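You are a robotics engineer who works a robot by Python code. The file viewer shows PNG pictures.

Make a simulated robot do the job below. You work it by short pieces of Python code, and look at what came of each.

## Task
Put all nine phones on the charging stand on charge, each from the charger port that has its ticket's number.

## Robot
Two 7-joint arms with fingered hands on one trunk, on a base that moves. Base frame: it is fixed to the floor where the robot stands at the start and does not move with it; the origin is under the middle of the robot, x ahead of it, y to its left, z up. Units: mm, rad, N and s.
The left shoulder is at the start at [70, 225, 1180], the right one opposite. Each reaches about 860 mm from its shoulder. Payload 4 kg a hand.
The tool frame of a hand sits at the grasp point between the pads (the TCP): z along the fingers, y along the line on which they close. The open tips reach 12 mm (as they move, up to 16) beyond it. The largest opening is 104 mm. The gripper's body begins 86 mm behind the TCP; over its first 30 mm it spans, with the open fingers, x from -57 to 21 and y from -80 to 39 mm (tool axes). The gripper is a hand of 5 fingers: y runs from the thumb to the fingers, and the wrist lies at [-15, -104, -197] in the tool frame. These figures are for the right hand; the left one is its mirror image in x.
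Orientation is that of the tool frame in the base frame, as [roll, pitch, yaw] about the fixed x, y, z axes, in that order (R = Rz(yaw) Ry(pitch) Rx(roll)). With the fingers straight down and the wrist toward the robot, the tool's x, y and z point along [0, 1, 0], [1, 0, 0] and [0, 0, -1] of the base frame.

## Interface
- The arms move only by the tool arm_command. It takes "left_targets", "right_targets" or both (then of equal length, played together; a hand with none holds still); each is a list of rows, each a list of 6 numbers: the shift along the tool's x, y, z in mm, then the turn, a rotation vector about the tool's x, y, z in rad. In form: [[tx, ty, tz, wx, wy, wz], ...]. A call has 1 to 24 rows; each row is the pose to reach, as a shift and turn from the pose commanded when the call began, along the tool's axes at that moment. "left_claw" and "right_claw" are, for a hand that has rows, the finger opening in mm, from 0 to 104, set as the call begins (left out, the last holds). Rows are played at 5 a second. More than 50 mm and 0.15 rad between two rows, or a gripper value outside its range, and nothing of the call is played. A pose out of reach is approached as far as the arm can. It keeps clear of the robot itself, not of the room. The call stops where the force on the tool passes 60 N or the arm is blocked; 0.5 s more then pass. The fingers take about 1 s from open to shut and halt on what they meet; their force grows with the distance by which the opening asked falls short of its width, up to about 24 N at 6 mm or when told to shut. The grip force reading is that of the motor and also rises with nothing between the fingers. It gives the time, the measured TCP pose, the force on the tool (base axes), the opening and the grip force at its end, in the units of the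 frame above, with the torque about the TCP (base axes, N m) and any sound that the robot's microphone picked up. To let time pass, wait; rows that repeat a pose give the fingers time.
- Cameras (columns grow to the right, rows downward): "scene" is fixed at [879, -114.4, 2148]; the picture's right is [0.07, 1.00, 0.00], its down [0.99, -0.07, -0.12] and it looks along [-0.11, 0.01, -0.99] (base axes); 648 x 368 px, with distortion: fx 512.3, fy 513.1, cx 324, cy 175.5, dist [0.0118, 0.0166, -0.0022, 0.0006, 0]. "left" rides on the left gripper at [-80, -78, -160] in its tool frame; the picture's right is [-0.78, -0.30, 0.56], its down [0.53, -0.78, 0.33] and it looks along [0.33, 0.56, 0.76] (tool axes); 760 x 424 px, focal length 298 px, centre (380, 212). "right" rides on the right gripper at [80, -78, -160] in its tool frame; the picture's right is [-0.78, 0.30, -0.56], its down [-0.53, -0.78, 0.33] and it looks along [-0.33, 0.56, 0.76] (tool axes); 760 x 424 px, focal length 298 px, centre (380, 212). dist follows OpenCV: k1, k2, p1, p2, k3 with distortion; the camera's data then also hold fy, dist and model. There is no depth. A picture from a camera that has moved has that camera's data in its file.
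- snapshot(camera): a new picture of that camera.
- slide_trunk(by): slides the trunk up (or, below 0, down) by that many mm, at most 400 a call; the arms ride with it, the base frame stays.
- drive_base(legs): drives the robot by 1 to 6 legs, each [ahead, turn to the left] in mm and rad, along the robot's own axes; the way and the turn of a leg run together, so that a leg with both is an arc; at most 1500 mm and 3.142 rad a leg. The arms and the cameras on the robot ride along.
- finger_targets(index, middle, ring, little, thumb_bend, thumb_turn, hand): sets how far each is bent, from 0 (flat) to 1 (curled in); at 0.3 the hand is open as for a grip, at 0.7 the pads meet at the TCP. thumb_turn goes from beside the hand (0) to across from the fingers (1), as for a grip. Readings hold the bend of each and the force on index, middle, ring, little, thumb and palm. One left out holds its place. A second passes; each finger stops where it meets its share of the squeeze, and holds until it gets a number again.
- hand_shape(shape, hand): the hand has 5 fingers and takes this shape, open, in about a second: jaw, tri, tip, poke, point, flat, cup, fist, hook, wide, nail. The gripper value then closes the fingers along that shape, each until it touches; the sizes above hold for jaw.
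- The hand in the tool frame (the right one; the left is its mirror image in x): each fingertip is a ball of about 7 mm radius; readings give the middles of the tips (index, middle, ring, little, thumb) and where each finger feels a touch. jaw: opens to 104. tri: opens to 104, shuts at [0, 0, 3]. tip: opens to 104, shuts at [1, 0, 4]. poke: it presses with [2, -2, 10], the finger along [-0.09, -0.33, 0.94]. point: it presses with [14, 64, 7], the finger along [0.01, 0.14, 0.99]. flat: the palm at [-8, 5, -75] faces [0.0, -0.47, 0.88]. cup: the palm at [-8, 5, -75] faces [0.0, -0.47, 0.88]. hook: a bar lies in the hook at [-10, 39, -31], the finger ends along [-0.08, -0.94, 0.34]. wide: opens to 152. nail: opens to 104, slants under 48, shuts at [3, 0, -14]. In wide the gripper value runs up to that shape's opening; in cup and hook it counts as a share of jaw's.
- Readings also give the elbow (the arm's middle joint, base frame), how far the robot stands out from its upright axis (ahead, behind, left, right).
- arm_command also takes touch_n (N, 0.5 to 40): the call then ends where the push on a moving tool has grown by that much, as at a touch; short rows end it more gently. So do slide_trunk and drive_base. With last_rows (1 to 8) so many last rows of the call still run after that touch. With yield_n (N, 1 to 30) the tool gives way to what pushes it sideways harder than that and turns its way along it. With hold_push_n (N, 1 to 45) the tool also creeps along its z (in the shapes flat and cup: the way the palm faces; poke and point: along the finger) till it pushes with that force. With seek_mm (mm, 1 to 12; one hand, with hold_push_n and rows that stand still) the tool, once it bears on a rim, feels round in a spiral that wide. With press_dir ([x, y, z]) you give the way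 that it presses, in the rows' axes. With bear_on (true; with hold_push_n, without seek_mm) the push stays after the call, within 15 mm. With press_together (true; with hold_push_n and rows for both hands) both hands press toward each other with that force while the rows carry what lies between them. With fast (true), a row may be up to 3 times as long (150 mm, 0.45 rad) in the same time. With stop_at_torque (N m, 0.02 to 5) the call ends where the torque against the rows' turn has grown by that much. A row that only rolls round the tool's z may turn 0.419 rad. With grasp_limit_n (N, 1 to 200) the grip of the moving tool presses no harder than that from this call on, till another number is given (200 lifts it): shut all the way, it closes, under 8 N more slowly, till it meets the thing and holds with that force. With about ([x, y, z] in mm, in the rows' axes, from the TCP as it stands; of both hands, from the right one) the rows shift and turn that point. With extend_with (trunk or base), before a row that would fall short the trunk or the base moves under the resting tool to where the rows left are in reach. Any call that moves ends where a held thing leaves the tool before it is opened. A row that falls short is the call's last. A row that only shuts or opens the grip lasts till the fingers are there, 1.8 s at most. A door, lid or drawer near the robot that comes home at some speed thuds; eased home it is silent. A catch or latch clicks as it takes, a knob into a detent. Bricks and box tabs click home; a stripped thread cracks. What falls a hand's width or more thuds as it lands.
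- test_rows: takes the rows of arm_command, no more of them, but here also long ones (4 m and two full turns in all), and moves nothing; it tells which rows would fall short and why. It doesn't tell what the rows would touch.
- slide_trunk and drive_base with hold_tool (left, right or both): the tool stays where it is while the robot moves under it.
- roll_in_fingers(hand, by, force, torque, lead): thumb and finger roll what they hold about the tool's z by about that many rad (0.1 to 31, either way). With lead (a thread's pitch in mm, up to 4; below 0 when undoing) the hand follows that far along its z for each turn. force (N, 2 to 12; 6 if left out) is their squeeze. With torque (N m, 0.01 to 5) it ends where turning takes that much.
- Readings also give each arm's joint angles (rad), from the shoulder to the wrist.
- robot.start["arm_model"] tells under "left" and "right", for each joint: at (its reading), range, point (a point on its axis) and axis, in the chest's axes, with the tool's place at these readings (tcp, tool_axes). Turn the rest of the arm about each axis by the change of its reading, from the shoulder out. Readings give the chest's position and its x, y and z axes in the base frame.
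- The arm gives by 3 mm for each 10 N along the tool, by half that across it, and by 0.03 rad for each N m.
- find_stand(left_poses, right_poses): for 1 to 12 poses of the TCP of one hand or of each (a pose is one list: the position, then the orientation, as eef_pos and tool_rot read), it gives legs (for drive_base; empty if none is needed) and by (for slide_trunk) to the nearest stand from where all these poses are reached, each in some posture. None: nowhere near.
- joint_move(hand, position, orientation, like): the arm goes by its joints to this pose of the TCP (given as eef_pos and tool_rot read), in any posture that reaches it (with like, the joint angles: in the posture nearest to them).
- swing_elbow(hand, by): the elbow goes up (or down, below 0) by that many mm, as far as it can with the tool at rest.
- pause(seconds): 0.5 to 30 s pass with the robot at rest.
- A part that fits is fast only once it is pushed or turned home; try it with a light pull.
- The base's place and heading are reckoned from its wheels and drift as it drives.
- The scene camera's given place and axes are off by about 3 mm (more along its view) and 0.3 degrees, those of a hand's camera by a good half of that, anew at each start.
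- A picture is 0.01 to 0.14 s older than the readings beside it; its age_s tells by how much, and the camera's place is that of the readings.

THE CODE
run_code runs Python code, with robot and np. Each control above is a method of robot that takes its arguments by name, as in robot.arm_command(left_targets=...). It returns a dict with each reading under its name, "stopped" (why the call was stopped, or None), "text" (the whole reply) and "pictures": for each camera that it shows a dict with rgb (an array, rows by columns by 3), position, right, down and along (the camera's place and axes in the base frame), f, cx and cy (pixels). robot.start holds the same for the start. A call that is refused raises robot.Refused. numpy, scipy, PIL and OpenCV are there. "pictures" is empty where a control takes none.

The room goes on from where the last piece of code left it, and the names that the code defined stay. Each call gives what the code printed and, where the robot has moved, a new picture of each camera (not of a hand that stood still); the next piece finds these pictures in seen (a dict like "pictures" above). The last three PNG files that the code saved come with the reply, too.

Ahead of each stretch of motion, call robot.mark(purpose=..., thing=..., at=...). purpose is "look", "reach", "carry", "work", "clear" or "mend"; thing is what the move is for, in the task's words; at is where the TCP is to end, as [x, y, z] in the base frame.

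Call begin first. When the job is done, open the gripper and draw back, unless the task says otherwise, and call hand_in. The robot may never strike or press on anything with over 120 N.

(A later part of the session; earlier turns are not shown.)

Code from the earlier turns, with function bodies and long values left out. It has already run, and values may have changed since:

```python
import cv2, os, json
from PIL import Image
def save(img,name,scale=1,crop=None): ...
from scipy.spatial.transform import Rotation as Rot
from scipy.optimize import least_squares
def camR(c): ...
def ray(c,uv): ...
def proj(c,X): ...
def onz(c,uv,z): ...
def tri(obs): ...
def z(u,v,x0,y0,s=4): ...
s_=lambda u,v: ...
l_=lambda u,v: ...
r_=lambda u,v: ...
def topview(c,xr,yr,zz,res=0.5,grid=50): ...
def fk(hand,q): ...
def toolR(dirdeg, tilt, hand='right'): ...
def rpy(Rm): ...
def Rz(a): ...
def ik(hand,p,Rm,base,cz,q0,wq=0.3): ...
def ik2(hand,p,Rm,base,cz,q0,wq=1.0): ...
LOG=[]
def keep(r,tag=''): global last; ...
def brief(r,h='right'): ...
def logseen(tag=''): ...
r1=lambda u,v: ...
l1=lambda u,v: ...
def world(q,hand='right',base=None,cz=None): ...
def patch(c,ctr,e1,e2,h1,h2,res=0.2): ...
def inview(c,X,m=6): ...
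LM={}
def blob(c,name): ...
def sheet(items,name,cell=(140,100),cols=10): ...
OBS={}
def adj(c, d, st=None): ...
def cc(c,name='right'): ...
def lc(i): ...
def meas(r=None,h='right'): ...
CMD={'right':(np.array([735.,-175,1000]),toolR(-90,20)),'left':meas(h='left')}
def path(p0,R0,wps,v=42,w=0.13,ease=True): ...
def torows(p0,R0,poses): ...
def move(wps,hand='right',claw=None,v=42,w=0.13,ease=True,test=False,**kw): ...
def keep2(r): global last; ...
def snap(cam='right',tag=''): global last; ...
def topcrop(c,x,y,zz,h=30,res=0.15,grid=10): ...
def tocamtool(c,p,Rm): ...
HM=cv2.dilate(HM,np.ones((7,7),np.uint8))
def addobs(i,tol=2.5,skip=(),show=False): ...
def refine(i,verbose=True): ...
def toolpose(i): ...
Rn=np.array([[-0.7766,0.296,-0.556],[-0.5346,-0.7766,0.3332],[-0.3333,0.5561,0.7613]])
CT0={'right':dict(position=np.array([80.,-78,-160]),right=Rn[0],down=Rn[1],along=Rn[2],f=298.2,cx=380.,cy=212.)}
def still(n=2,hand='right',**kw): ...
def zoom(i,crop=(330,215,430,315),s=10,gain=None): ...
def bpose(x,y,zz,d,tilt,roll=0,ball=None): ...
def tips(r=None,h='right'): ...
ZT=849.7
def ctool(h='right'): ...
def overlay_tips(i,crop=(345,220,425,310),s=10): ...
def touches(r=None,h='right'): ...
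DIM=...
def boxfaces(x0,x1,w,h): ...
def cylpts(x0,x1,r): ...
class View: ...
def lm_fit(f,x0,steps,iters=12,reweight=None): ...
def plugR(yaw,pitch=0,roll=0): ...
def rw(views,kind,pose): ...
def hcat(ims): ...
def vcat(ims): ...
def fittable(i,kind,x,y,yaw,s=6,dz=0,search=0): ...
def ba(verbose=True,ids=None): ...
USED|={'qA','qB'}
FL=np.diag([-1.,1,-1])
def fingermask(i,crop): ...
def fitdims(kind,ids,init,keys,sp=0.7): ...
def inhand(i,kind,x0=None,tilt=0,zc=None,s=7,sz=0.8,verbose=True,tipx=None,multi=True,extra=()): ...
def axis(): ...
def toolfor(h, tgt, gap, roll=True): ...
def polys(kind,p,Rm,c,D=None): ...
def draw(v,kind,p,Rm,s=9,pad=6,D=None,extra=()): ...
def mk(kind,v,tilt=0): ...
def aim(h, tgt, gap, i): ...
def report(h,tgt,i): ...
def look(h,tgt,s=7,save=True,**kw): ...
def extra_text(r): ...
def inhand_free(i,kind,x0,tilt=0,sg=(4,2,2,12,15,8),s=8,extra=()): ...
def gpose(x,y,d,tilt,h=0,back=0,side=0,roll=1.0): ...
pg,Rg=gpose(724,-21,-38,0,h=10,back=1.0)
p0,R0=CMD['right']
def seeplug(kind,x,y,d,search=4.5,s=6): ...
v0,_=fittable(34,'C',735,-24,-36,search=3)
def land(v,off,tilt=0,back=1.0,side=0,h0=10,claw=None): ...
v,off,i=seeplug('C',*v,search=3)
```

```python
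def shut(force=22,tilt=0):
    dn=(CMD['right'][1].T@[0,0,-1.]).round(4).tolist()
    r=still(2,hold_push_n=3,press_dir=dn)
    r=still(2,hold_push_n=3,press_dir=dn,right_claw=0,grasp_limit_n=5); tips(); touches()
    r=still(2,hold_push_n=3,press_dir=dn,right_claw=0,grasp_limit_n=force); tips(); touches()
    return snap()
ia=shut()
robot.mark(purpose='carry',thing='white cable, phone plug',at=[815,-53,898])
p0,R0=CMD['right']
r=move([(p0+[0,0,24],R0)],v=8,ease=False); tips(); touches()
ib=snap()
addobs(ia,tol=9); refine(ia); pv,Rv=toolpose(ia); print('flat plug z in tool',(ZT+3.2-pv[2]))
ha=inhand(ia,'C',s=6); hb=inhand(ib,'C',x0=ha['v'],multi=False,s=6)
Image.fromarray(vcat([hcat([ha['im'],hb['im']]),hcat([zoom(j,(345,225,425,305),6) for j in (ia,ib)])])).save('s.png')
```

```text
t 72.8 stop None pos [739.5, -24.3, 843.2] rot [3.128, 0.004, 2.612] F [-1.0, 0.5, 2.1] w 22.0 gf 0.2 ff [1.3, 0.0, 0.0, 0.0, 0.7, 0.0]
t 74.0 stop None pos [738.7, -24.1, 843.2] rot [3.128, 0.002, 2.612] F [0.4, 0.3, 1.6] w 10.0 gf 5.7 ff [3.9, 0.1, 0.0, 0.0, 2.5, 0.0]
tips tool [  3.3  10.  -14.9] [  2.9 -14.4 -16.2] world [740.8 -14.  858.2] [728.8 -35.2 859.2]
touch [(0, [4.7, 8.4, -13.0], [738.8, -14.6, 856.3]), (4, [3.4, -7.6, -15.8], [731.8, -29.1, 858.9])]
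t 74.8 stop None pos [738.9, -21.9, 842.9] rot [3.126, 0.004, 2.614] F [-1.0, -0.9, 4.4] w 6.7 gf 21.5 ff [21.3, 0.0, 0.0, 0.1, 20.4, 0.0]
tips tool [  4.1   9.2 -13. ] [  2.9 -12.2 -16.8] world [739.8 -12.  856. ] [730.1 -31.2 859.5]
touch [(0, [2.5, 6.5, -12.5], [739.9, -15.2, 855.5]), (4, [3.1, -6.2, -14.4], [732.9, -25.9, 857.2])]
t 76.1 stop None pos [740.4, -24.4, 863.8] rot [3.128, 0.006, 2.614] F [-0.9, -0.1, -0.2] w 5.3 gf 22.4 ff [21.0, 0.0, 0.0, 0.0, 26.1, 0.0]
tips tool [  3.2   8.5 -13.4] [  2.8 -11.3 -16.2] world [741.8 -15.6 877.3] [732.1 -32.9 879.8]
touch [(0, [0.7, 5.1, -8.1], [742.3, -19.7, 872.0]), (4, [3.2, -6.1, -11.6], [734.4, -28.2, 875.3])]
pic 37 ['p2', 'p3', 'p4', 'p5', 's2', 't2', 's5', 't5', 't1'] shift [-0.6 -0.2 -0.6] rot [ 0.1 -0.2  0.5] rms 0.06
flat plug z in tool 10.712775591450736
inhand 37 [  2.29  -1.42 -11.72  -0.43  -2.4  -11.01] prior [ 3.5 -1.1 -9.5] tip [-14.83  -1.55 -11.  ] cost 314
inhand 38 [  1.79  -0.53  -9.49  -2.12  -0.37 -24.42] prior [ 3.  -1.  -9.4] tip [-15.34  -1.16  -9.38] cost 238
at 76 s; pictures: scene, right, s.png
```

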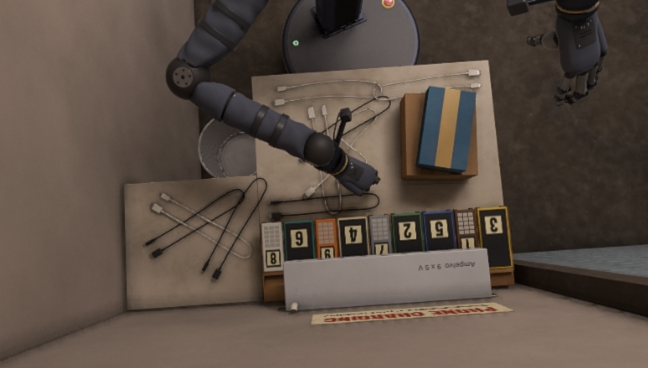

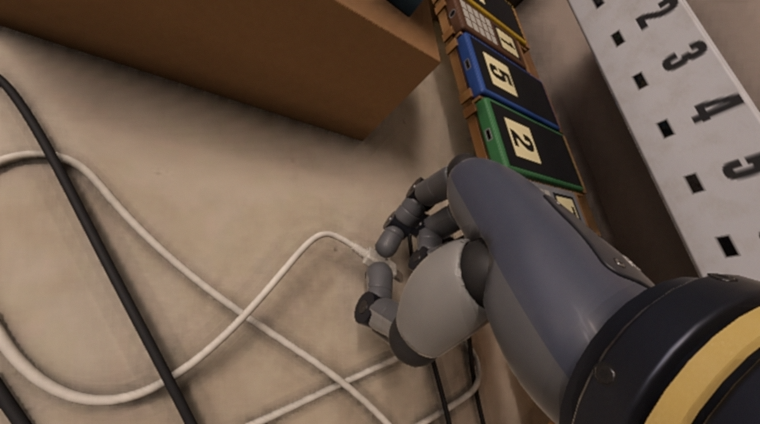

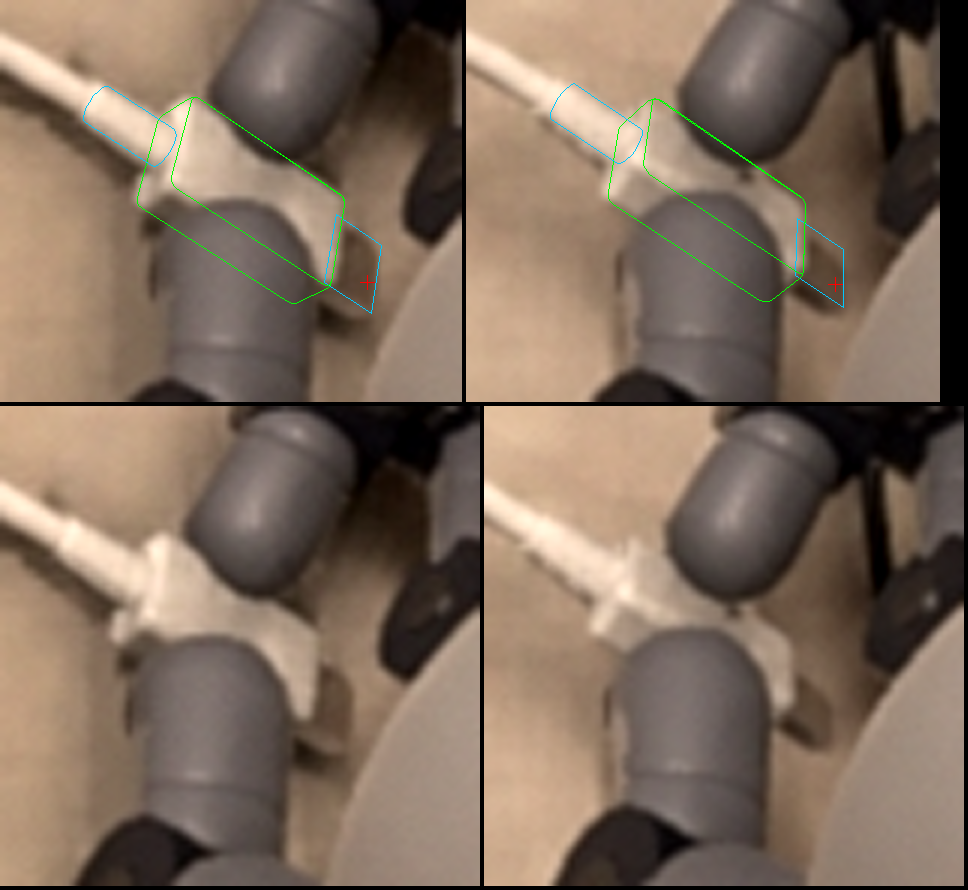

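```python
ims=[]
for j in(14,15,30):
    c=lc(j); y0={14:-115,15:-140,30:45}[j]; ims.append(topview(c,(820,865),(y0-70,y0+70),903,0.1,10))
Image.fromarray(vcat(ims)).save('s.png')
print(tri([(lc(7),z(372,603,200,0,6)),(lc(7),z(372,603,200,0,6))]) if False else '')
```

```text
at 76 s; pictures: s.png
```

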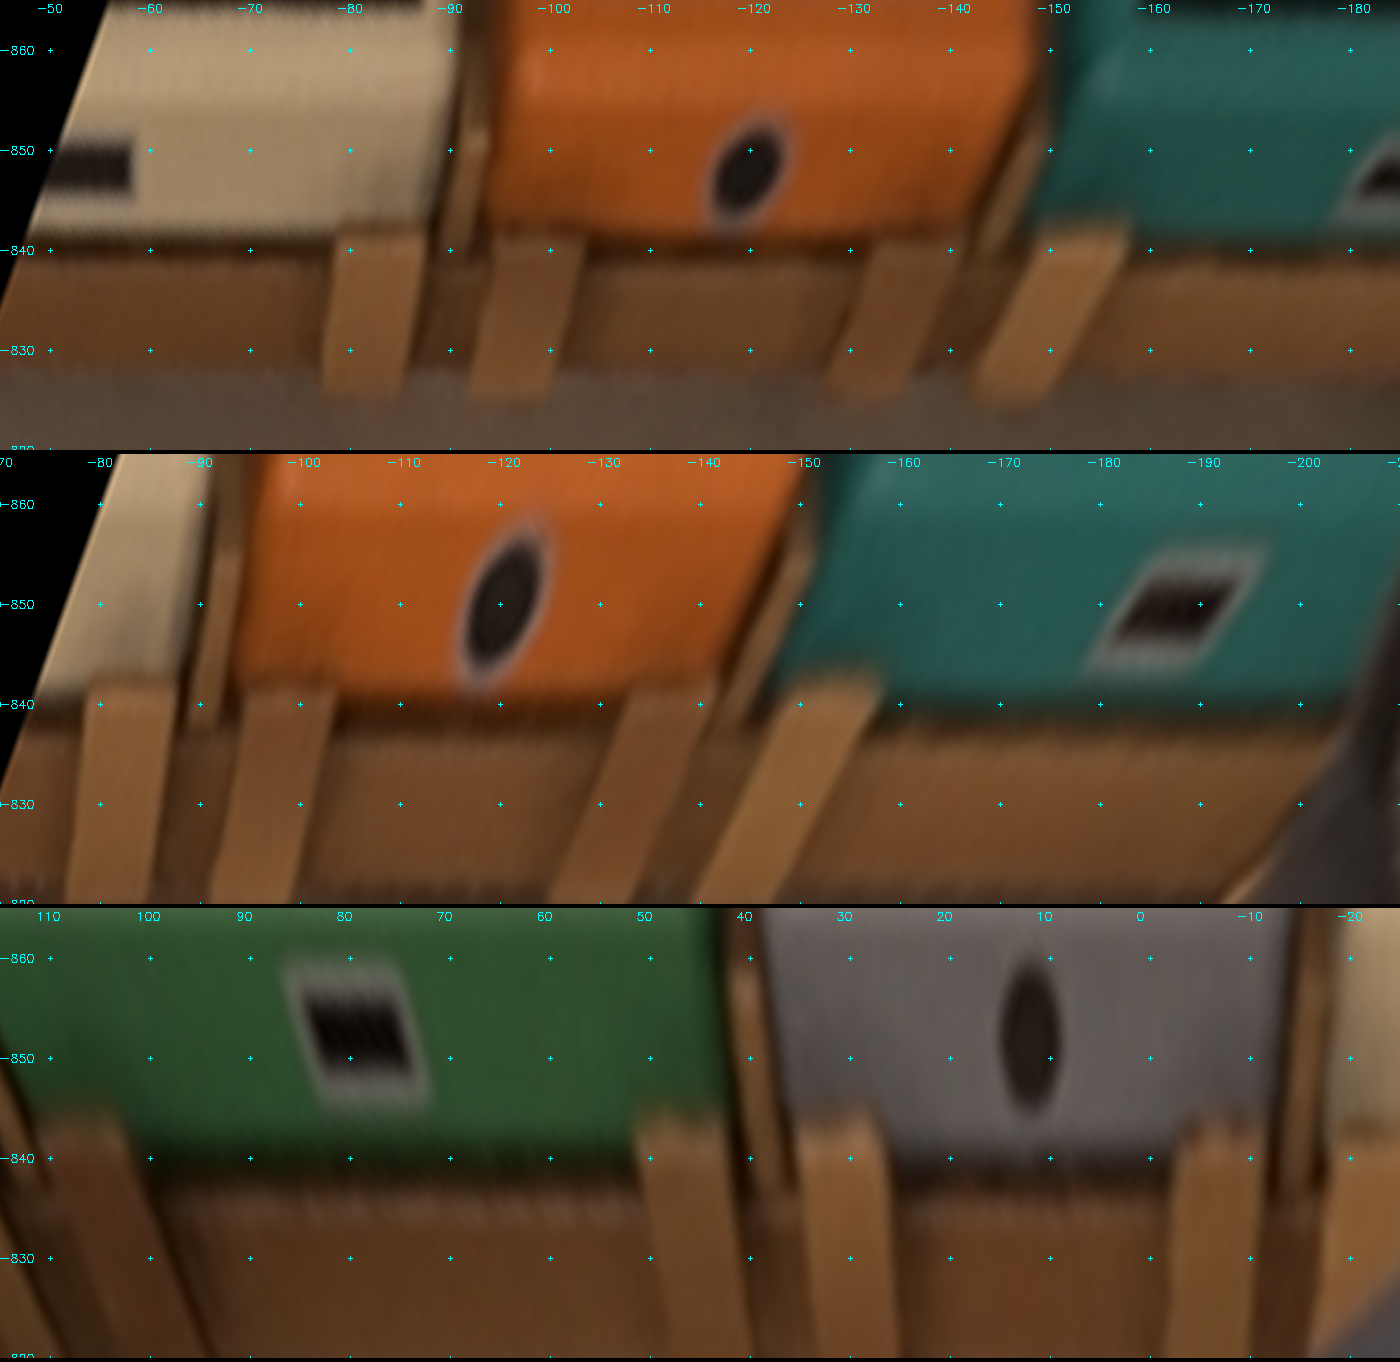

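```python
h=mk('C',hb['v']*[1,1,1,1,1,0.9])
pt,Rt=toolfor(h,LM['s4'],10); print(pt,rpy(Rt))
wp=[((775,-40,905),Rot.from_rotvec(0.6*Rot.from_matrix(Rt@CMD['right'][1].T).as_rotvec()).as_matrix()@CMD['right'][1]),(pt,Rt)]
print(move(wp,test=True)[:100])
r=move(wp,v=25,w=0.1); tips(); touches(); print(r['right_elbow'])
_inh=inhand
def inhand(i,kind,x0=None,tilt=0,zc=None,s=7,sz=1.0,verbose=True,tipx=None,multi=True,extra=(),sroll=14,pri=None,sg=None):
    e=LOG[i]; t=np.array(e['r']['right_fingertips']); mid=(t[0]+t[4])/2; ct=ctool(); ct['rgb']=e['c']['rgb']
    th=np.radians(tilt); Rb=Rot.from_euler('y',th).as_matrix()@FL; down=-Rb[:,2]
    if zc is None: zc=8.4-DIM[kind]['H']/2
    if pri is None: pri=np.r_[mid+[0,0.4,0]+down*zc,0,0,0]
    TL=DIM[kind]['L']/2+DIM[kind]['l']
    pose=lambda v:(v[:3],Rb@plugR(v[3],v[4],v[5])); nz=14.
    sg=np.array([5,.4,sz,8,6,sroll if kind!='B' else .01] if sg is None else sg,float)
    base=np.array(x0,float) if x0 is not None else pri.copy()
    w=View(i,ct,kind,*pose(base),sig=1.3 if multi else 0.9)
    def f(u):
        out=[w.res(kind,*pose(u)).ravel()/nz,(u-pri)/sg]
        if tipx is not None: p_,R_=pose(u); out.append([((p_+R_[:,0]*TL)@tipx[0]-tipx[1])/tipx[2]])
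        return np.concatenate(out)
    starts=[base]
    if multi:
        cand=[base+np.r_[Rb[:,0]*a+Rb[:,1]*b,y,0,0] for a in(-4,-2,0,2,4) for b in(-1.2,0,1.2) for y in(-14,-7,0,7,14)]
        starts+=sorted(cand,key=lambda u:(f(u)**2).sum())[:3]
    v,cost=min((lm_fit(f,u,[.25,.25,.25,1.2,1.5,2],iters=7) for u in starts),key=lambda a:a[1])
    w=View(i,ct,kind,*pose(v)); v,cost=lm_fit(f,v,[.2,.2,.2,1,1,1.5],reweight=rw([w],kind,pose))
    n=mk(kind,v,tilt); n['i']=i; n['im']=draw(w,kind,n['p'],n['R'],s=s,extra=[n['tip']]+list(extra))
    if verbose: print('inhand',i,v,'prior',pri[:3],'tip',n['tip'],'cost',round(cost))
    return n
h=look(hb,LM['s4'])
```

```text
[818.03 -48.93 897.91] [2.758409664060053, 0.019841242239279522, -3.1152986553438917]
every row is in reach
right fingertips at the last pose, as now bent (base frame): [[816.0, -48.0, 9
t 78.3 stop None pos [818.9, -51.3, 896.5] rot [2.759, 0.019, -3.118] F [1.2, 0.2, 0.7] w 5.0 gf 21.9 ff [21.5, 0.0, 0.0, 0.0, 25.8, 0.0]
tips tool [  4.2   8.7 -12.8] [  3.6 -11.5 -15.9] world [814.3 -48.1 911.5] [815.5 -68.  906.9]
touch [(0, [0.9, 3.5, -7.8], [817.8, -51.0, 905.0]), (4, [2.7, -6.2, -12.1], [816.3, -61.6, 905.4])]
[551.5, -341.8, 1069.6]
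pic 39 ['p1', 'p2', 'p3'] shift [ 0.1 -0.  -0.2] rot [-0.2 -0.   0.1] rms 0.05
inhand 39 [  2.01   0.64  -9.99  -3.5    5.75 -18.92] prior [ 3.9  -1.   -9.15] tip [-15.01  -0.4  -11.71] cost 1237
tip vs socket (in,left,up) [-9.6 -2.1 -0.2] roll,pitch-up,yaw [ 3.1  5.2 -3.8]
at 78 s; pictures: scene, right, s.png
```

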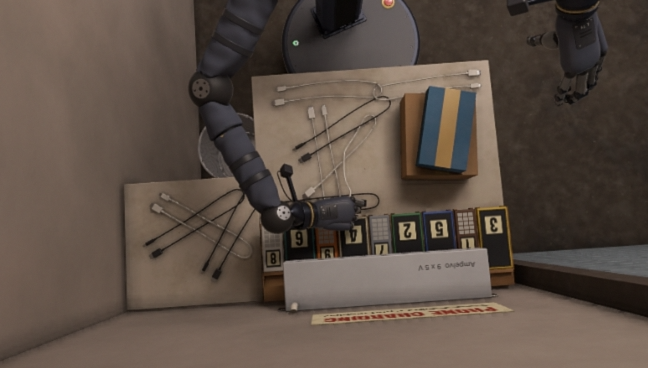

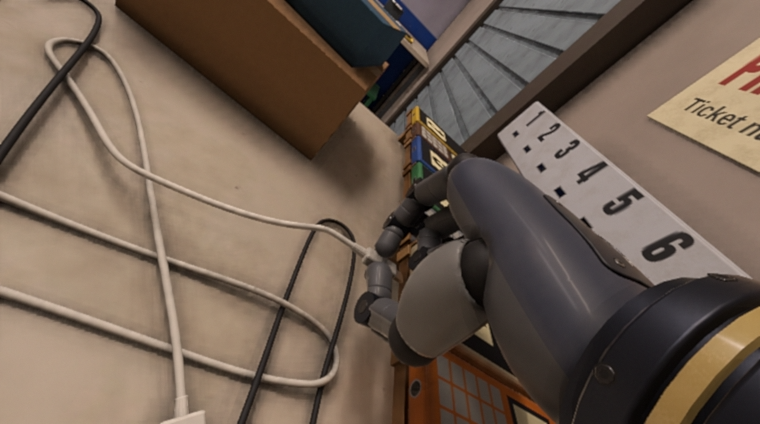

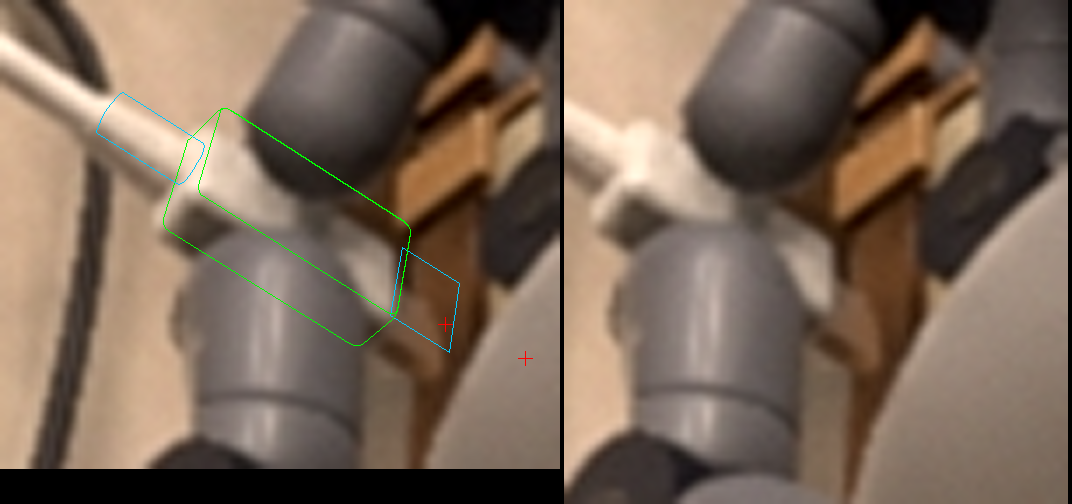

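```python
e=LOG[5]; p_,R_=meas(e['r'],'left'); Ml=camR(e['c'])@R_; print(Ml.round(4))
Rn_l=Rn*np.array([-1,1,1]); Rn_l[0]*=-1
CT0['left']=dict(position=np.array([-80.,-78,-160]),right=Rn_l[0],down=Rn_l[1],along=Rn_l[2],f=298.2,cx=380.,cy=212.); print(Rn_l)
def leftpose(cam,tgt,uv=(600,200),spin=0):
    # left tool pose with its camera at cam that shows tgt at pixel uv; the little-finger side level, then spun about the line of sight
    dt=ray(CT0['left'],uv)[1]; dw=np.array(tgt,float)-cam; dw/=np.linalg.norm(dw)
    lw=np.cross([0,0,1.],dw); lw/=np.linalg.norm(lw); xt=np.array([1.,0,0]); xt-=dt*(xt@dt); xt/=np.linalg.norm(xt)
    Rm=np.stack([dw,lw,np.cross(dw,lw)],1)@np.stack([dt,xt,np.cross(dt,xt)],1).T
    Rm=Rot.from_rotvec(dw*np.radians(spin)).as_matrix()@Rm
    return np.array(cam)-Rm@CT0['left']['position'],Rm
CMD['left']=meas(h='left')
pl,Rl=leftpose(np.array([605.,0,1095]),[830,-52,907],uv=(620,230),spin=15); print(pl,rpy(Rl))
for nm,t in dict(thumb=[0,-35,-15],little=[50,20,-5],index=[-15,30,-10],wrist=[15,-104,-197],thumbbase=[0,-65,-70]).items(): print(nm,(pl+Rl@t).round())
print(move([(pl,Rl)],hand='left',test=True))
```

```text
[[-0.78 -0.3   0.56]
 [ 0.54 -0.78  0.33]
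 [ 0.34  0.56  0.76]]
[[-0.78 -0.3   0.56]
 [ 0.53 -0.78  0.33]
 [ 0.33  0.56  0.76]]
[ 785.88   59.43 1052.19] [2.4448628984376173, -0.33002703641258613, 1.3400403263223393]
thumb [ 751.   71. 1042.]
little [ 807.   97. 1084.]
index [ 797.   33. 1073.]
wrist [ 582.   94. 1137.]
thumbbase [ 693.   77. 1064.]
every row is in reach
left fingertips at the last pose, as now bent (base frame): [[827.0, 32.0, 1083.0], [832.0, 48.0, 1089.0], [834.0, 63.0, 1098.0], [822.0, 76.0, 1115.0], [746.0, 82.0, 1015.0]]
at 78 s; pictures: scene
```

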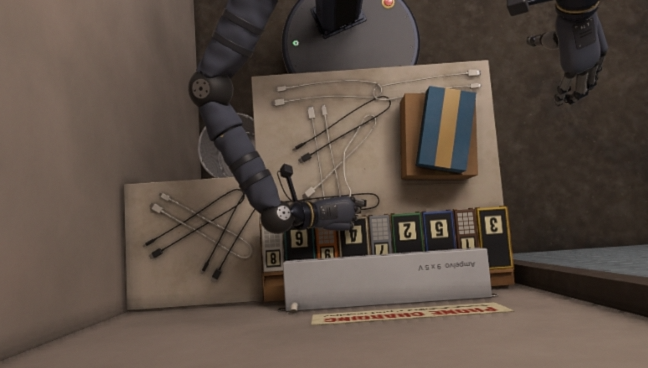

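```python
robot.mark(purpose='look',thing='phone 4 socket',at=[786,59,1040])
pl,Rl=leftpose(np.array([605.,0,1080]),[830,-52,907],uv=(620,230),spin=15)
r=move([(pl,Rl)],hand='left',claw=15); print(r['left_elbow'])
il=snap('left'); print(addobs(il,tol=9,show=True)); refine(il)
u=proj(lc(il),LM['s4']-[22,0,0]).astype(int); Image.fromarray(zoom(il,(u[0]-50,u[1]-45,u[0]+50,u[1]+45),9)).save('s.png')
```

```text
t 81.2 stop None pos [788.0, 58.1, 1043.5] rot [2.406, -0.327, 1.353] F [-0.2, -0.3, 0.6] w 15.6 gf 0.0 ff [0.0, 0.0, 0.1, 0.0, 0.1, 0.1]
[456.3, 376.2, 1146.8]
['p4', 'p5', 'p6', 'p7', 'p8', 'p9', 's6', 's9', 's4', 's7', 't7', 's2', 't2', 's5', 't5', 't1']
pic 40 ['p4', 'p5', 'p6', 'p7', 'p8', 'p9', 's6', 's9', 's4', 's7', 't7', 's2', 't2', 's5', 't5', 't1'] shift [-0.5  1.1 -0.2] rot [-1.2 -0.3  0.9] rms 0.69
at 81 s; pictures: scene, left, obs.png, s.png
```

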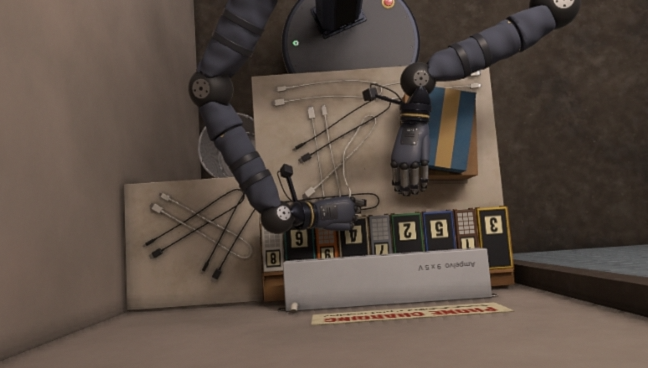

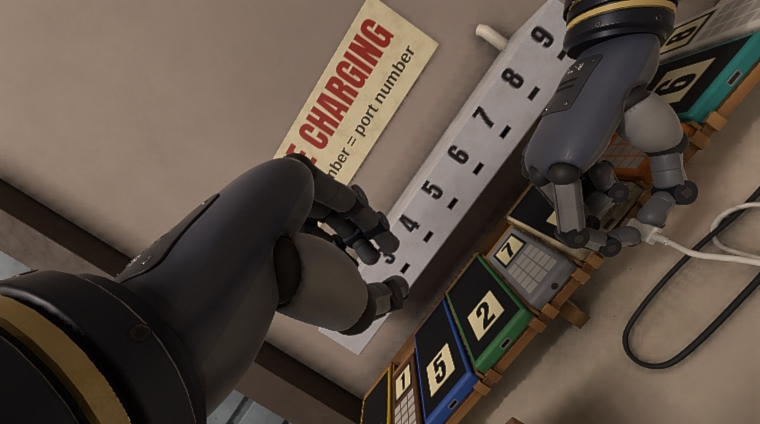

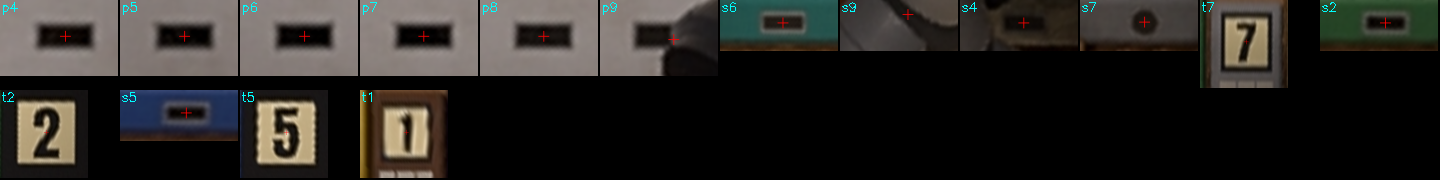

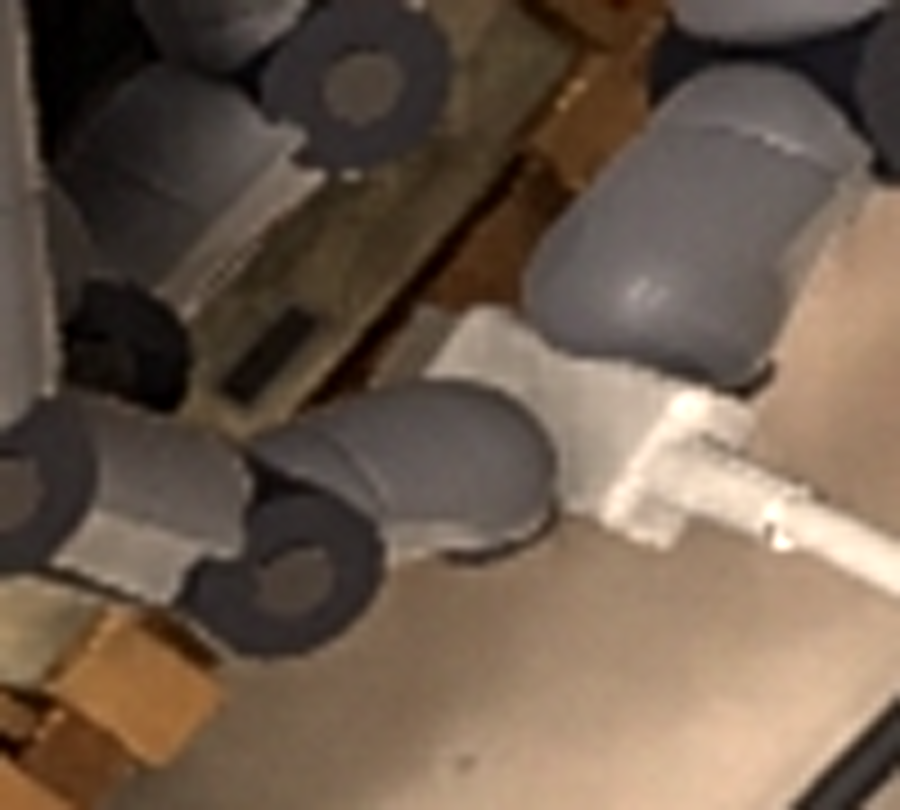

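```python
def addobs(i,tol=9,skip=(),show=False,prune=True):
    e=LOG[i]; e['pn']=np.zeros(6); c=lc(i); items={}
    for k in [k for k in OBS if k[0]==i]: OBS.pop(k)
    for n,X in LM.items():
        if n in skip or n in USED or not inview(c,X,10): continue
        ext={'t':[[22,22,0],[22,-22,0],[-22,22,0],[-22,-22,0]],'p':[[0,10,5],[0,-10,5],[0,10,-5],[0,-10,-5]],'s':[[0,7,3],[0,-7,3],[0,7,-3],[0,-7,-3]]}[n[0]]
        if not all(inview(c,X+np.array(d),1) for d in ext): continue
        u=proj(c,X+np.array(ext)).round().astype(int)
        if e['cam']!='scene' and (HM if e['cam']=='right' else HM[:,::-1])[u[:,1],u[:,0]].any(): continue
        v=X-c['position']; dist=np.linalg.norm(v); v/=dist
        if (n[0]=='t' and -v[2]<0.2) or (n[0]!='t' and v[0]*298/dist<0.33): continue
        b=blob(c,n)
        if b and np.linalg.norm(b[0]-proj(c,X))<tol: OBS[(i,n)]=b[0]; items[n]=b[1]
    while prune and len(items)>2:
        refine(i,False); c=lc(i); er={n:np.linalg.norm(OBS[(i,n)]-proj(c,LM[n])) for n in items}; n=max(er,key=er.get)
        if er[n]<0.7: break
        OBS.pop((i,n)); items.pop(n)
    if show and items: sheet(list(items.items()),'obs.png',(120,90),12)
    return list(items)
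def capmask(ct,r,crop):
    M=np.zeros((424,760),np.uint8); t=np.array(r['right_fingertips'])
    for k,rad,back in((0,6.4,[0,17,-8]),(4,7.7,[0,-24,-9])):
        for s in np.linspace(0,1,10):
            X=t[k]+s*np.array(back); u=proj(ct,X); d=(X-ct['position'])@ct['along']
            cv2.circle(M,(int(round(u[0]*16)),int(round(u[1]*16))),int(16*((rad+(1.0*s))*298/d*(1+.3*(np.hypot(u[0]-380,u[1]-212)/298)**2)+1.0)),1,-1,cv2.LINE_8,4)
    return M[crop[1]:crop[3],crop[0]:crop[2]]>0
_fm0=fingermask; MASKCTX={}
def fingermask(i,crop):
    if LOG[i]['cam']=='left' and i in MASKCTX: return capmask(*MASKCTX[i],crop)
    return _fm0(i,crop)
def fit2(iR,iL,kind,x0,tilt=0,tgt=None,multi=True,s=7,hints=(),sg=(5,1,1.5,10,10,20)):
    pv,Rv=toolpose(iR); cR=ctool(); cR['rgb']=LOG[iR]['c']['rgb']; cL=tocamtool(lc(iL),pv,Rv); MASKCTX[iL]=(cL,LOG[iR]['r'])
    Rb=Rot.from_euler('y',np.radians(tilt)).as_matrix()@FL; x0=np.array(x0,float); sg=np.array(sg,float)
    if kind=='B': sg[5]=0.01; x0[5]=0
    pose=lambda v:(v[:3],Rb@plugR(v[3],v[4],v[5])); v=x0.copy(); cams={'r':cR,'l':cL}
    def fh(u):
        p,Rm=pose(u); return np.concatenate([(proj(cams[a],p+Rm@np.array(X))-uv)/.6 for a,X,uv in hints]) if len(hints) else np.zeros(0)
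    if len(hints): v=least_squares(lambda u:np.r_[fh(u),(u-x0)/sg],v).x
    for sig in((1.4,.8) if multi else (.8,.75)):
        ws=[View(iR,cR,kind,*pose(v),sig=sig),View(iL,cL,kind,*pose(v),sig=sig*.85)]
        f=lambda u:np.concatenate([w.res(kind,*pose(u)).ravel()/14 for w in ws]+[(u-x0)/sg,fh(u)])
        starts=[v]
        if multi and sig>1:
            rng=np.random.default_rng(0); cand=[v+rng.normal(size=6)*[1.3,.8,1.2,4,5,0 if kind=='B' else 9] for _ in range(120)]
            starts+=sorted(cand,key=lambda u:(f(u)**2).sum())[:3]
        v,cost=min((lm_fit(f,u,[.25,.25,.25,1.2,1.5,2],iters=8,reweight=rw(ws,kind,pose) if len(starts)==1 else None) for u in starts),key=lambda a:a[1])
    n=mk(kind,v,tilt); n['i']=iR; ex=[n['tip']]+([] if tgt is None else [Rv.T@(tgt-pv)])
    n['im']=hcat([draw(ws[0],kind,n['p'],n['R'],s=s,extra=ex,pad=8),draw(ws[1],kind,n['p'],n['R'],s=s,extra=ex,pad=10)])
    print('fit2',v,'tip',n['tip'],'cost',round(cost))
    if tgt is not None: n['e']=report(n,tgt,iR)
    return n
print(addobs(40,skip=('s9','p9'))); print(addobs(39)); 
for j in(36,37,38): addobs(j)
ba(); 
h=fit2(39,40,'C',hb['v'],tgt=LM['s4']); Image.fromarray(h['im']).save('s.png')
```

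```text
['p4', 'p5', 'p6', 'p7', 'p8', 's6', 's4', 's7', 't7', 's2', 't2', 's5', 't5', 't1']
['p2', 'p3']
right [0.2  1.16 1.93] [ 1.9 -1.5  0. ]
left [1.11 1.23 0.06] [-1.7  0.3  2. ]
scene [-1.84  0.75 -0.62] [-1.9 -4.7  2.2]
stand {0: [0.7, -0.4, 1.6], 1: [0.0, 0.0, 0.0]} charger [933.7    4.07 994.45  45.98  -5.76]
rms {0: 0.05, 1: 0.12, 2: 0.08, 4: 0.07, 5: 0.06, 7: 0.17, 11: 0.08, 14: 0.06, 15: 0.07, 16: 0.04, 18: 0.05, 19: 0.08, 20: 0.11, 21: 0.06, 22: 0.04, 23: 0.1, 24: 0.03, 25: 0.01, 26: 0.02, 29: 0.04, 30: 0.04, 31: 0.05, 32: 0.06, 33: 0.05, 34: 0.05, 35: 0.06, 36: 0.05, 37: 0.04, 38: 0.06, 39: 0.04, 40: 0.07}
{'s8': [841.7, -247.9, 906.7], 't8': [927.1, -248.5, 913.5], 's6': [842.4, -183.2, 906.6], 't6': [884.3, -183.5, 913.6], 's9': [842.7, -118.2, 906.7], 't9': [927.8, -118.7, 913.6], 's4': [843.3, -53.4, 906.6], 't4': [885.2, -53.6, 913.6], 's7': [843.5, 11.6, 906.7], 't7': [928.5, 11.3, 913.6], 's2': [844.0, 76.6, 906.6], 't2': [885.9, 76.5, 913.6], 's5': [844.5, 152.5, 906.6], 't5': [886.4, 152.5, 913.6], 's1': [844.9, 217.5, 906.7], 't1': [929.9, 217.3, 913.6], 't3': [887.2, 282.5, 913.6], 'qB': [651.0, -170.8, 854.3], 'qA': [681.2, -154.5, 853.8]}
fit2 [  2.66  -0.02 -10.85  -3.04   3.61 -20.56] tip [-14.42  -0.93 -11.93] cost 1544
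tip vs socket (in,left,up) [-10.2  -2.6  -0.2] roll,pitch-up,yaw [ 1.4  3.4 -2.6]
at 81 s; pictures: s.png
```

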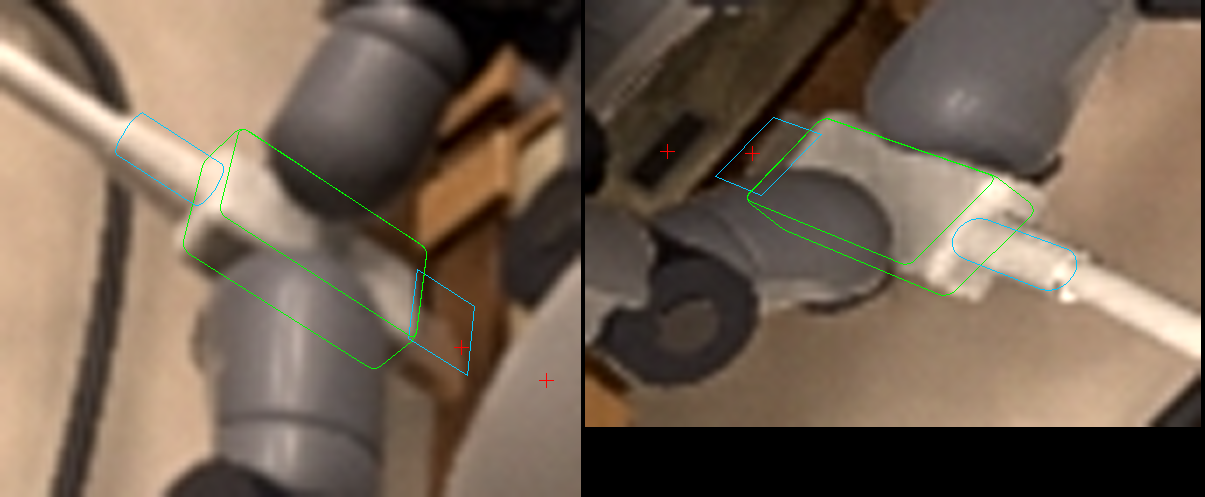

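```python
def K(kind,code):
    # corner names: b/f rear/front of the body, m metal tip, s end of the sleeve; then l/r/c side, t/u/c top/under
    D=DIM[kind]; a,b,c=code; ins=0.35
    x={'b':-D['L']/2+ins,'f':D['L']/2-ins,'m':D['L']/2+D['l'],'s':-D['L']/2-D['rl']}[a]
    w,hh=(D['w']/2,D['h']/2) if a=='m' else (D['W']/2-ins,D['H']/2-ins)
    return [x,{'l':w,'r':-w,'c':0}[b],{'t':hh,'u':-hh,'c':0}[c]]
zl=lambda a,b:z(a,b,u[0]-50,u[1]-45,9); zr=lambda a,b:z(a,b,358,230,7)
hints=[('l',K('C',k),zl(*q)) for k,q in dict(brt=(692,392),blt=(605,515),bru=(750,415),blu=(660,548),frt=(485,305),mrt=(420,308),scc=(790,520)).items()]+[('r',K('C',k),zr(*q)) for k,q in dict(blt=(76,122),brt=(58,180),bru=(33,222),flt=(269,248),frt=(271,315),mlt=(308,305),mru=(306,375)).items()]
h=fit2(39,40,'C',hb['v'],tgt=LM['s4'],hints=hints,multi=False); Image.fromarray(h['im']).save('s.png')
pv,Rv=toolpose(39); cL=tocamtool(lc(40),pv,Rv)
for a,X,uv in hints: print(a,np.round(X,1),(proj(ctool() if a=='r' else cL,h['p']+h['R']@X)-uv).round(1),end='; ')
print(pv,meas()[0],CMD['right'][0]); print([ (proj(cL,np.array(last['right_fingertips'][k]))-(u-[50,45])+.5)*9 for k in(0,4)])
```

```text
fit2 [  2.24  -2.3   -9.6   -4.82   7.78 -42.55] tip [-14.68  -3.72 -11.92] cost 1547
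tip vs socket (in,left,up) [-9.8 -5.2 -1.3] roll,pitch-up,yaw [-20.5   6.6  -5.8]
l [-10.3  -5.4   2.8] [-0.1  0.8]; l [-10.3   5.4   2.8] [1.3 1.4]; l [-10.3  -5.4  -2.8] [1.1 0. ]; l [-10.3   5.4  -2.8] [ 2.7 -0.5]; l [10.3 -5.4  2.8] [-1.7 -0.3]; l [17.1 -4.2  1.3] [-0.6 -1.8]; l [-18.9   0.    0. ] [0.3 0.1]; r [-10.3   5.4   2.8] [-1.   2.1]; r [-10.3  -5.4   2.8] [1.5 0.8]; r [-10.3  -5.4  -2.8] [-0.5  2.3]; r [10.3  5.4  2.8] [-1.5  1.3]; r [10.3 -5.4  2.8] [-0.3 -0.4]; r [17.1  4.2  1.3] [0.5 1.5]; r [17.1 -4.2 -1.3] [-0.3  1.1]; [818.8  -50.94 895.36] [819.  -51.  896.4] [818.03 -48.93 897.91]
[array([448.02, 468.84]), array([646.51, 279.7 ])]
at 81 s; pictures: s.png
```

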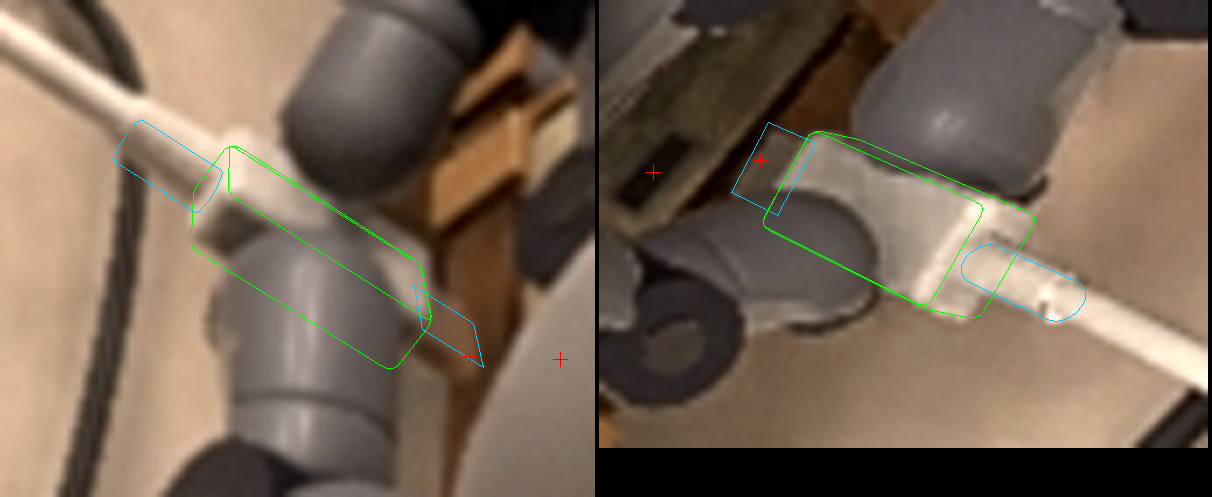

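```python
def pnp(iR,iL,kind,hints,x0,tilt=0,tgt=None,s=7):
    pv,Rv=toolpose(iR); cR=ctool(); cR['rgb']=LOG[iR]['c']['rgb']; cL=tocamtool(lc(iL),pv,Rv); cams={'r':cR,'l':cL}; MASKCTX[iL]=(cL,LOG[iR]['r'])
    Rb=Rot.from_euler('y',np.radians(tilt)).as_matrix()@FL; x0=np.array(x0,float)
    def f(u):
        p,Rm=u[:3],Rb@plugR(*u[3:6]); return np.concatenate([(proj(cams[a],p+Rm@np.array(X)+(u[6:] if a=='l' else 0))-uv)/.5 for a,X,uv in hints]+[(u[:6]-x0)/[5,2,3,15,15,25],u[6:]/.5])
    r=least_squares(f,np.r_[x0,0,0,0]); n=mk(kind,r.x[:6],tilt); print('pnp',r.x,'tip',n['tip'],'res',(r.fun[:-9]*.5).reshape(-1,2).round(1).tolist())
    ex=[n['tip']]+([] if tgt is None else [Rv.T@(tgt-pv)])
    n['im']=hcat([draw(View(j,c,kind,n['p'],n['R']),kind,n['p']+d,n['R'],s=s,extra=ex,pad=8) for j,c,d in((iR,cR,0),(iL,cL,r.x[6:]))])
    if tgt is not None: n['e']=report(n,tgt,iR)
    return n
h=pnp(39,40,'C',hints,hb['v'],tgt=LM['s4']); Image.fromarray(h['im']).save('s.png')
```

```text
pnp [  2.68  -1.56 -10.22  -5.16   5.77 -34.46   0.02  -0.06   0.22] tip [-14.31  -3.09 -11.94] res [[0.1, 0.3], [-0.2, 0.5], [0.9, 0.7], [0.8, -0.3], [-1.0, -0.0], [-0.1, -1.1], [-0.8, -0.3], [0.3, -0.4], [1.7, 0.2], [-0.5, 1.0], [-0.7, -0.6], [-0.7, -0.4], [0.8, -0.2], [-1.0, 0.4]]
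tip vs socket (in,left,up) [-10.2  -4.6  -1. ] roll,pitch-up,yaw [-12.4   4.6  -5.3]
at 81 s; pictures: s.png
```

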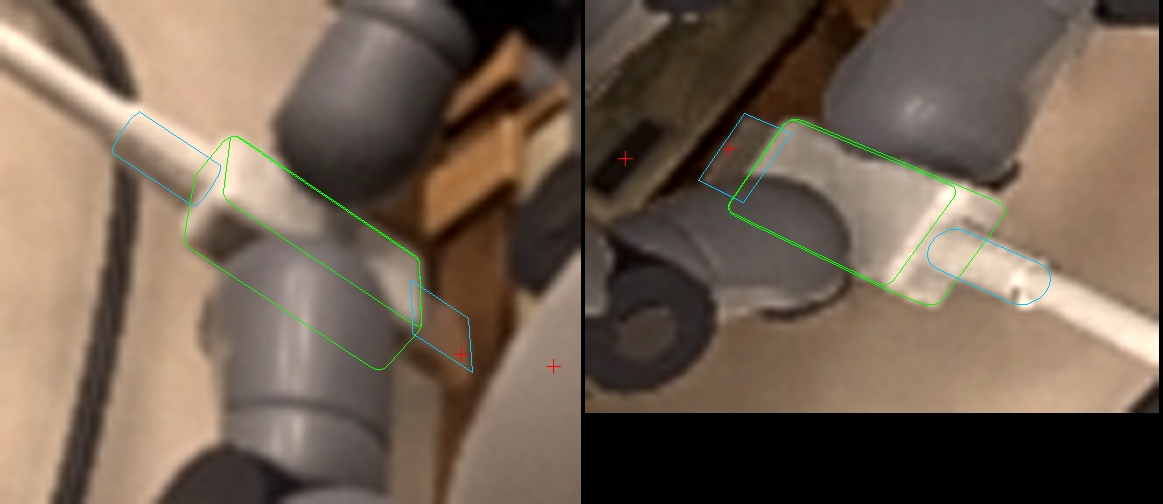

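```python
i2=snap(); a=LOG[39]['c']['rgb'].astype(float); b=LOG[i2]['c']['rgb'].astype(float)
Image.fromarray(hcat([zoom(j,(350,235,415,300),8) for j in(38,39,i2)])).save('s.png')
print(last['right_fingertips'],last.get('right_touch'),last['right_finger forces'])
pa,Ra=aim(h,LM['s4'],3,39); print(pa,rpy(Ra)); print(move([(pa,Ra)],test=True))
```

```text
[[4.2, 8.7, -12.8], [-7.8, -2.1, -58.1], [-24.7, -4.9, -66.9], [-36.3, -6.3, -70.5], [2.5, -11.6, -16.8]] [[1.3, 4.4, -8.2], None, None, None, [4.1, -7.3, -11.5]] [22.8, 0.0, 0.0, 0.0, 24.1, 0.0]
[823.93 -43.88 901.58] [2.532876448125305, -0.03235470020054021, -3.0118931035635765]
every row is in reach
right fingertips at the last pose, as now bent (base frame): [[822.0, -47.0, 916.0], [839.0, -80.0, 946.0], [857.0, -85.0, 950.0], [869.0, -86.0, 954.0], [825.0, -65.0, 907.0]]
at 81 s; pictures: scene, s.png
```

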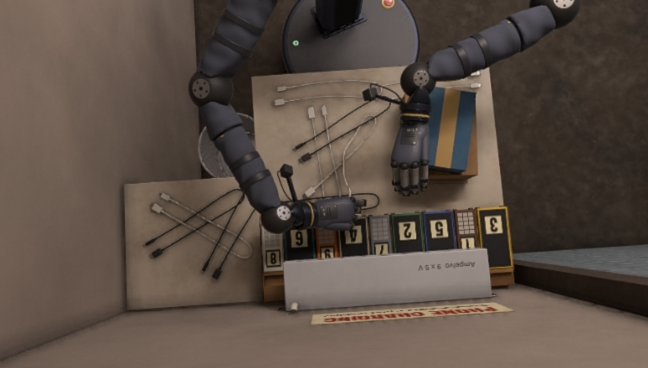

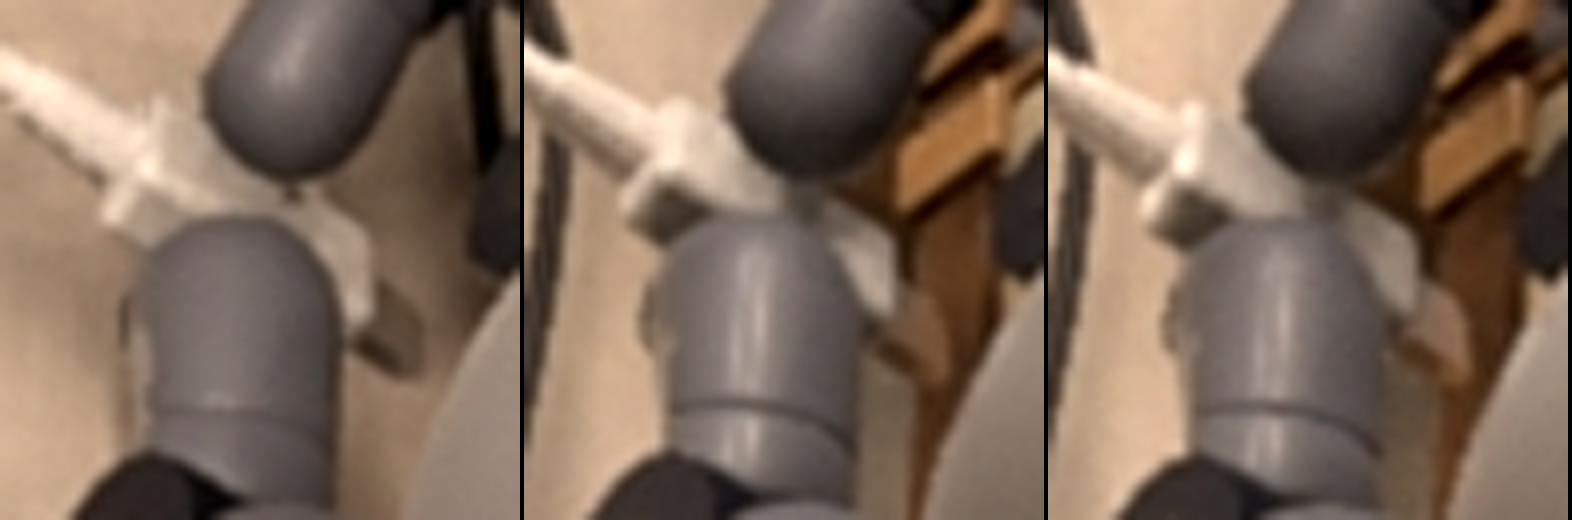

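```python
robot.mark(purpose='work',thing='phone 4 socket',at=[833,-44,901])
h=mk('C',h['v']*[1,1,1,0.9,0.85,0.95])
r=move([aim(h,LM['s4'],2.5,39)],v=5,w=0.06,touch_n=2.5); tips(); touches()
def both(h,tgt,s=8,hw=32):
    iR=snap(); addobs(iR); refine(iR); iL=snap('left'); addobs(iL); refine(iL,False)
    pv,Rv=toolpose(iR); P_,R_=pv+Rv@h['p'],Rv@h['R']; ims=[]; raw=[]
    for j in(iR,iL):
        c=lc(j); u_=proj(c,P_+R_[:,0]*4).round().astype(int); crop=(u_[0]-hw,u_[1]-hw,u_[0]+hw,u_[1]+hw); CROP[j]=crop+(s,); im=zoom(j,crop,s); raw.append(im.copy()); im=im.copy()
        for n,q in polys(h['kind'],P_,R_,c):
            if n in('bs','btop','b','m','mtop','s'): cv2.polylines(im,[((q-crop[:2]+.5)*s).round().astype(np.int32)],True,(0,255,0) if n[0]=='b' else (0,200,255),1)
        D=DIM[h['kind']]; Rp=plugR(axis()); q=proj(c,np.array([tgt+Rp@[0,a*D['w']/2,b*D['h']/2] for a,b in((1,1),(1,-1),(-1,-1),(-1,1))]))
        cv2.polylines(im,[((q-crop[:2]+.5)*s).round().astype(np.int32)],True,(255,0,0),1); ims.append(im)
    Image.fromarray(vcat([hcat(raw),hcat(ims)])).save('s.png'); report(h,tgt,iR); return iR,iL
CROP={}
iR,iL=both(h,LM['s4'])
```

```text
t 82.6 stop None pos [823.8, -46.6, 900.5] rot [2.565, -0.031, -3.034] F [-0.5, 0.2, 0.2] w 5.4 gf 22.4 ff [22.2, 0.1, 0.0, 0.0, 22.0, 0.0]
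tips tool [  4.2   8.7 -12.8] [  2.2 -10.9 -13.9] world [820.1 -46.7 916.1] [823.6 -63.4 906.3]
touch [(0, [0.0, 4.0, -7.6], [824.1, -47.4, 909.0]), (4, [2.3, -7.0, -11.8], [823.0, -59.1, 906.6])]
tip vs socket (in,left,up) [-2.7  0.   1.1] roll,pitch-up,yaw [-0.  -0.2 -0.1]
at 83 s; pictures: scene, right, s.png
```

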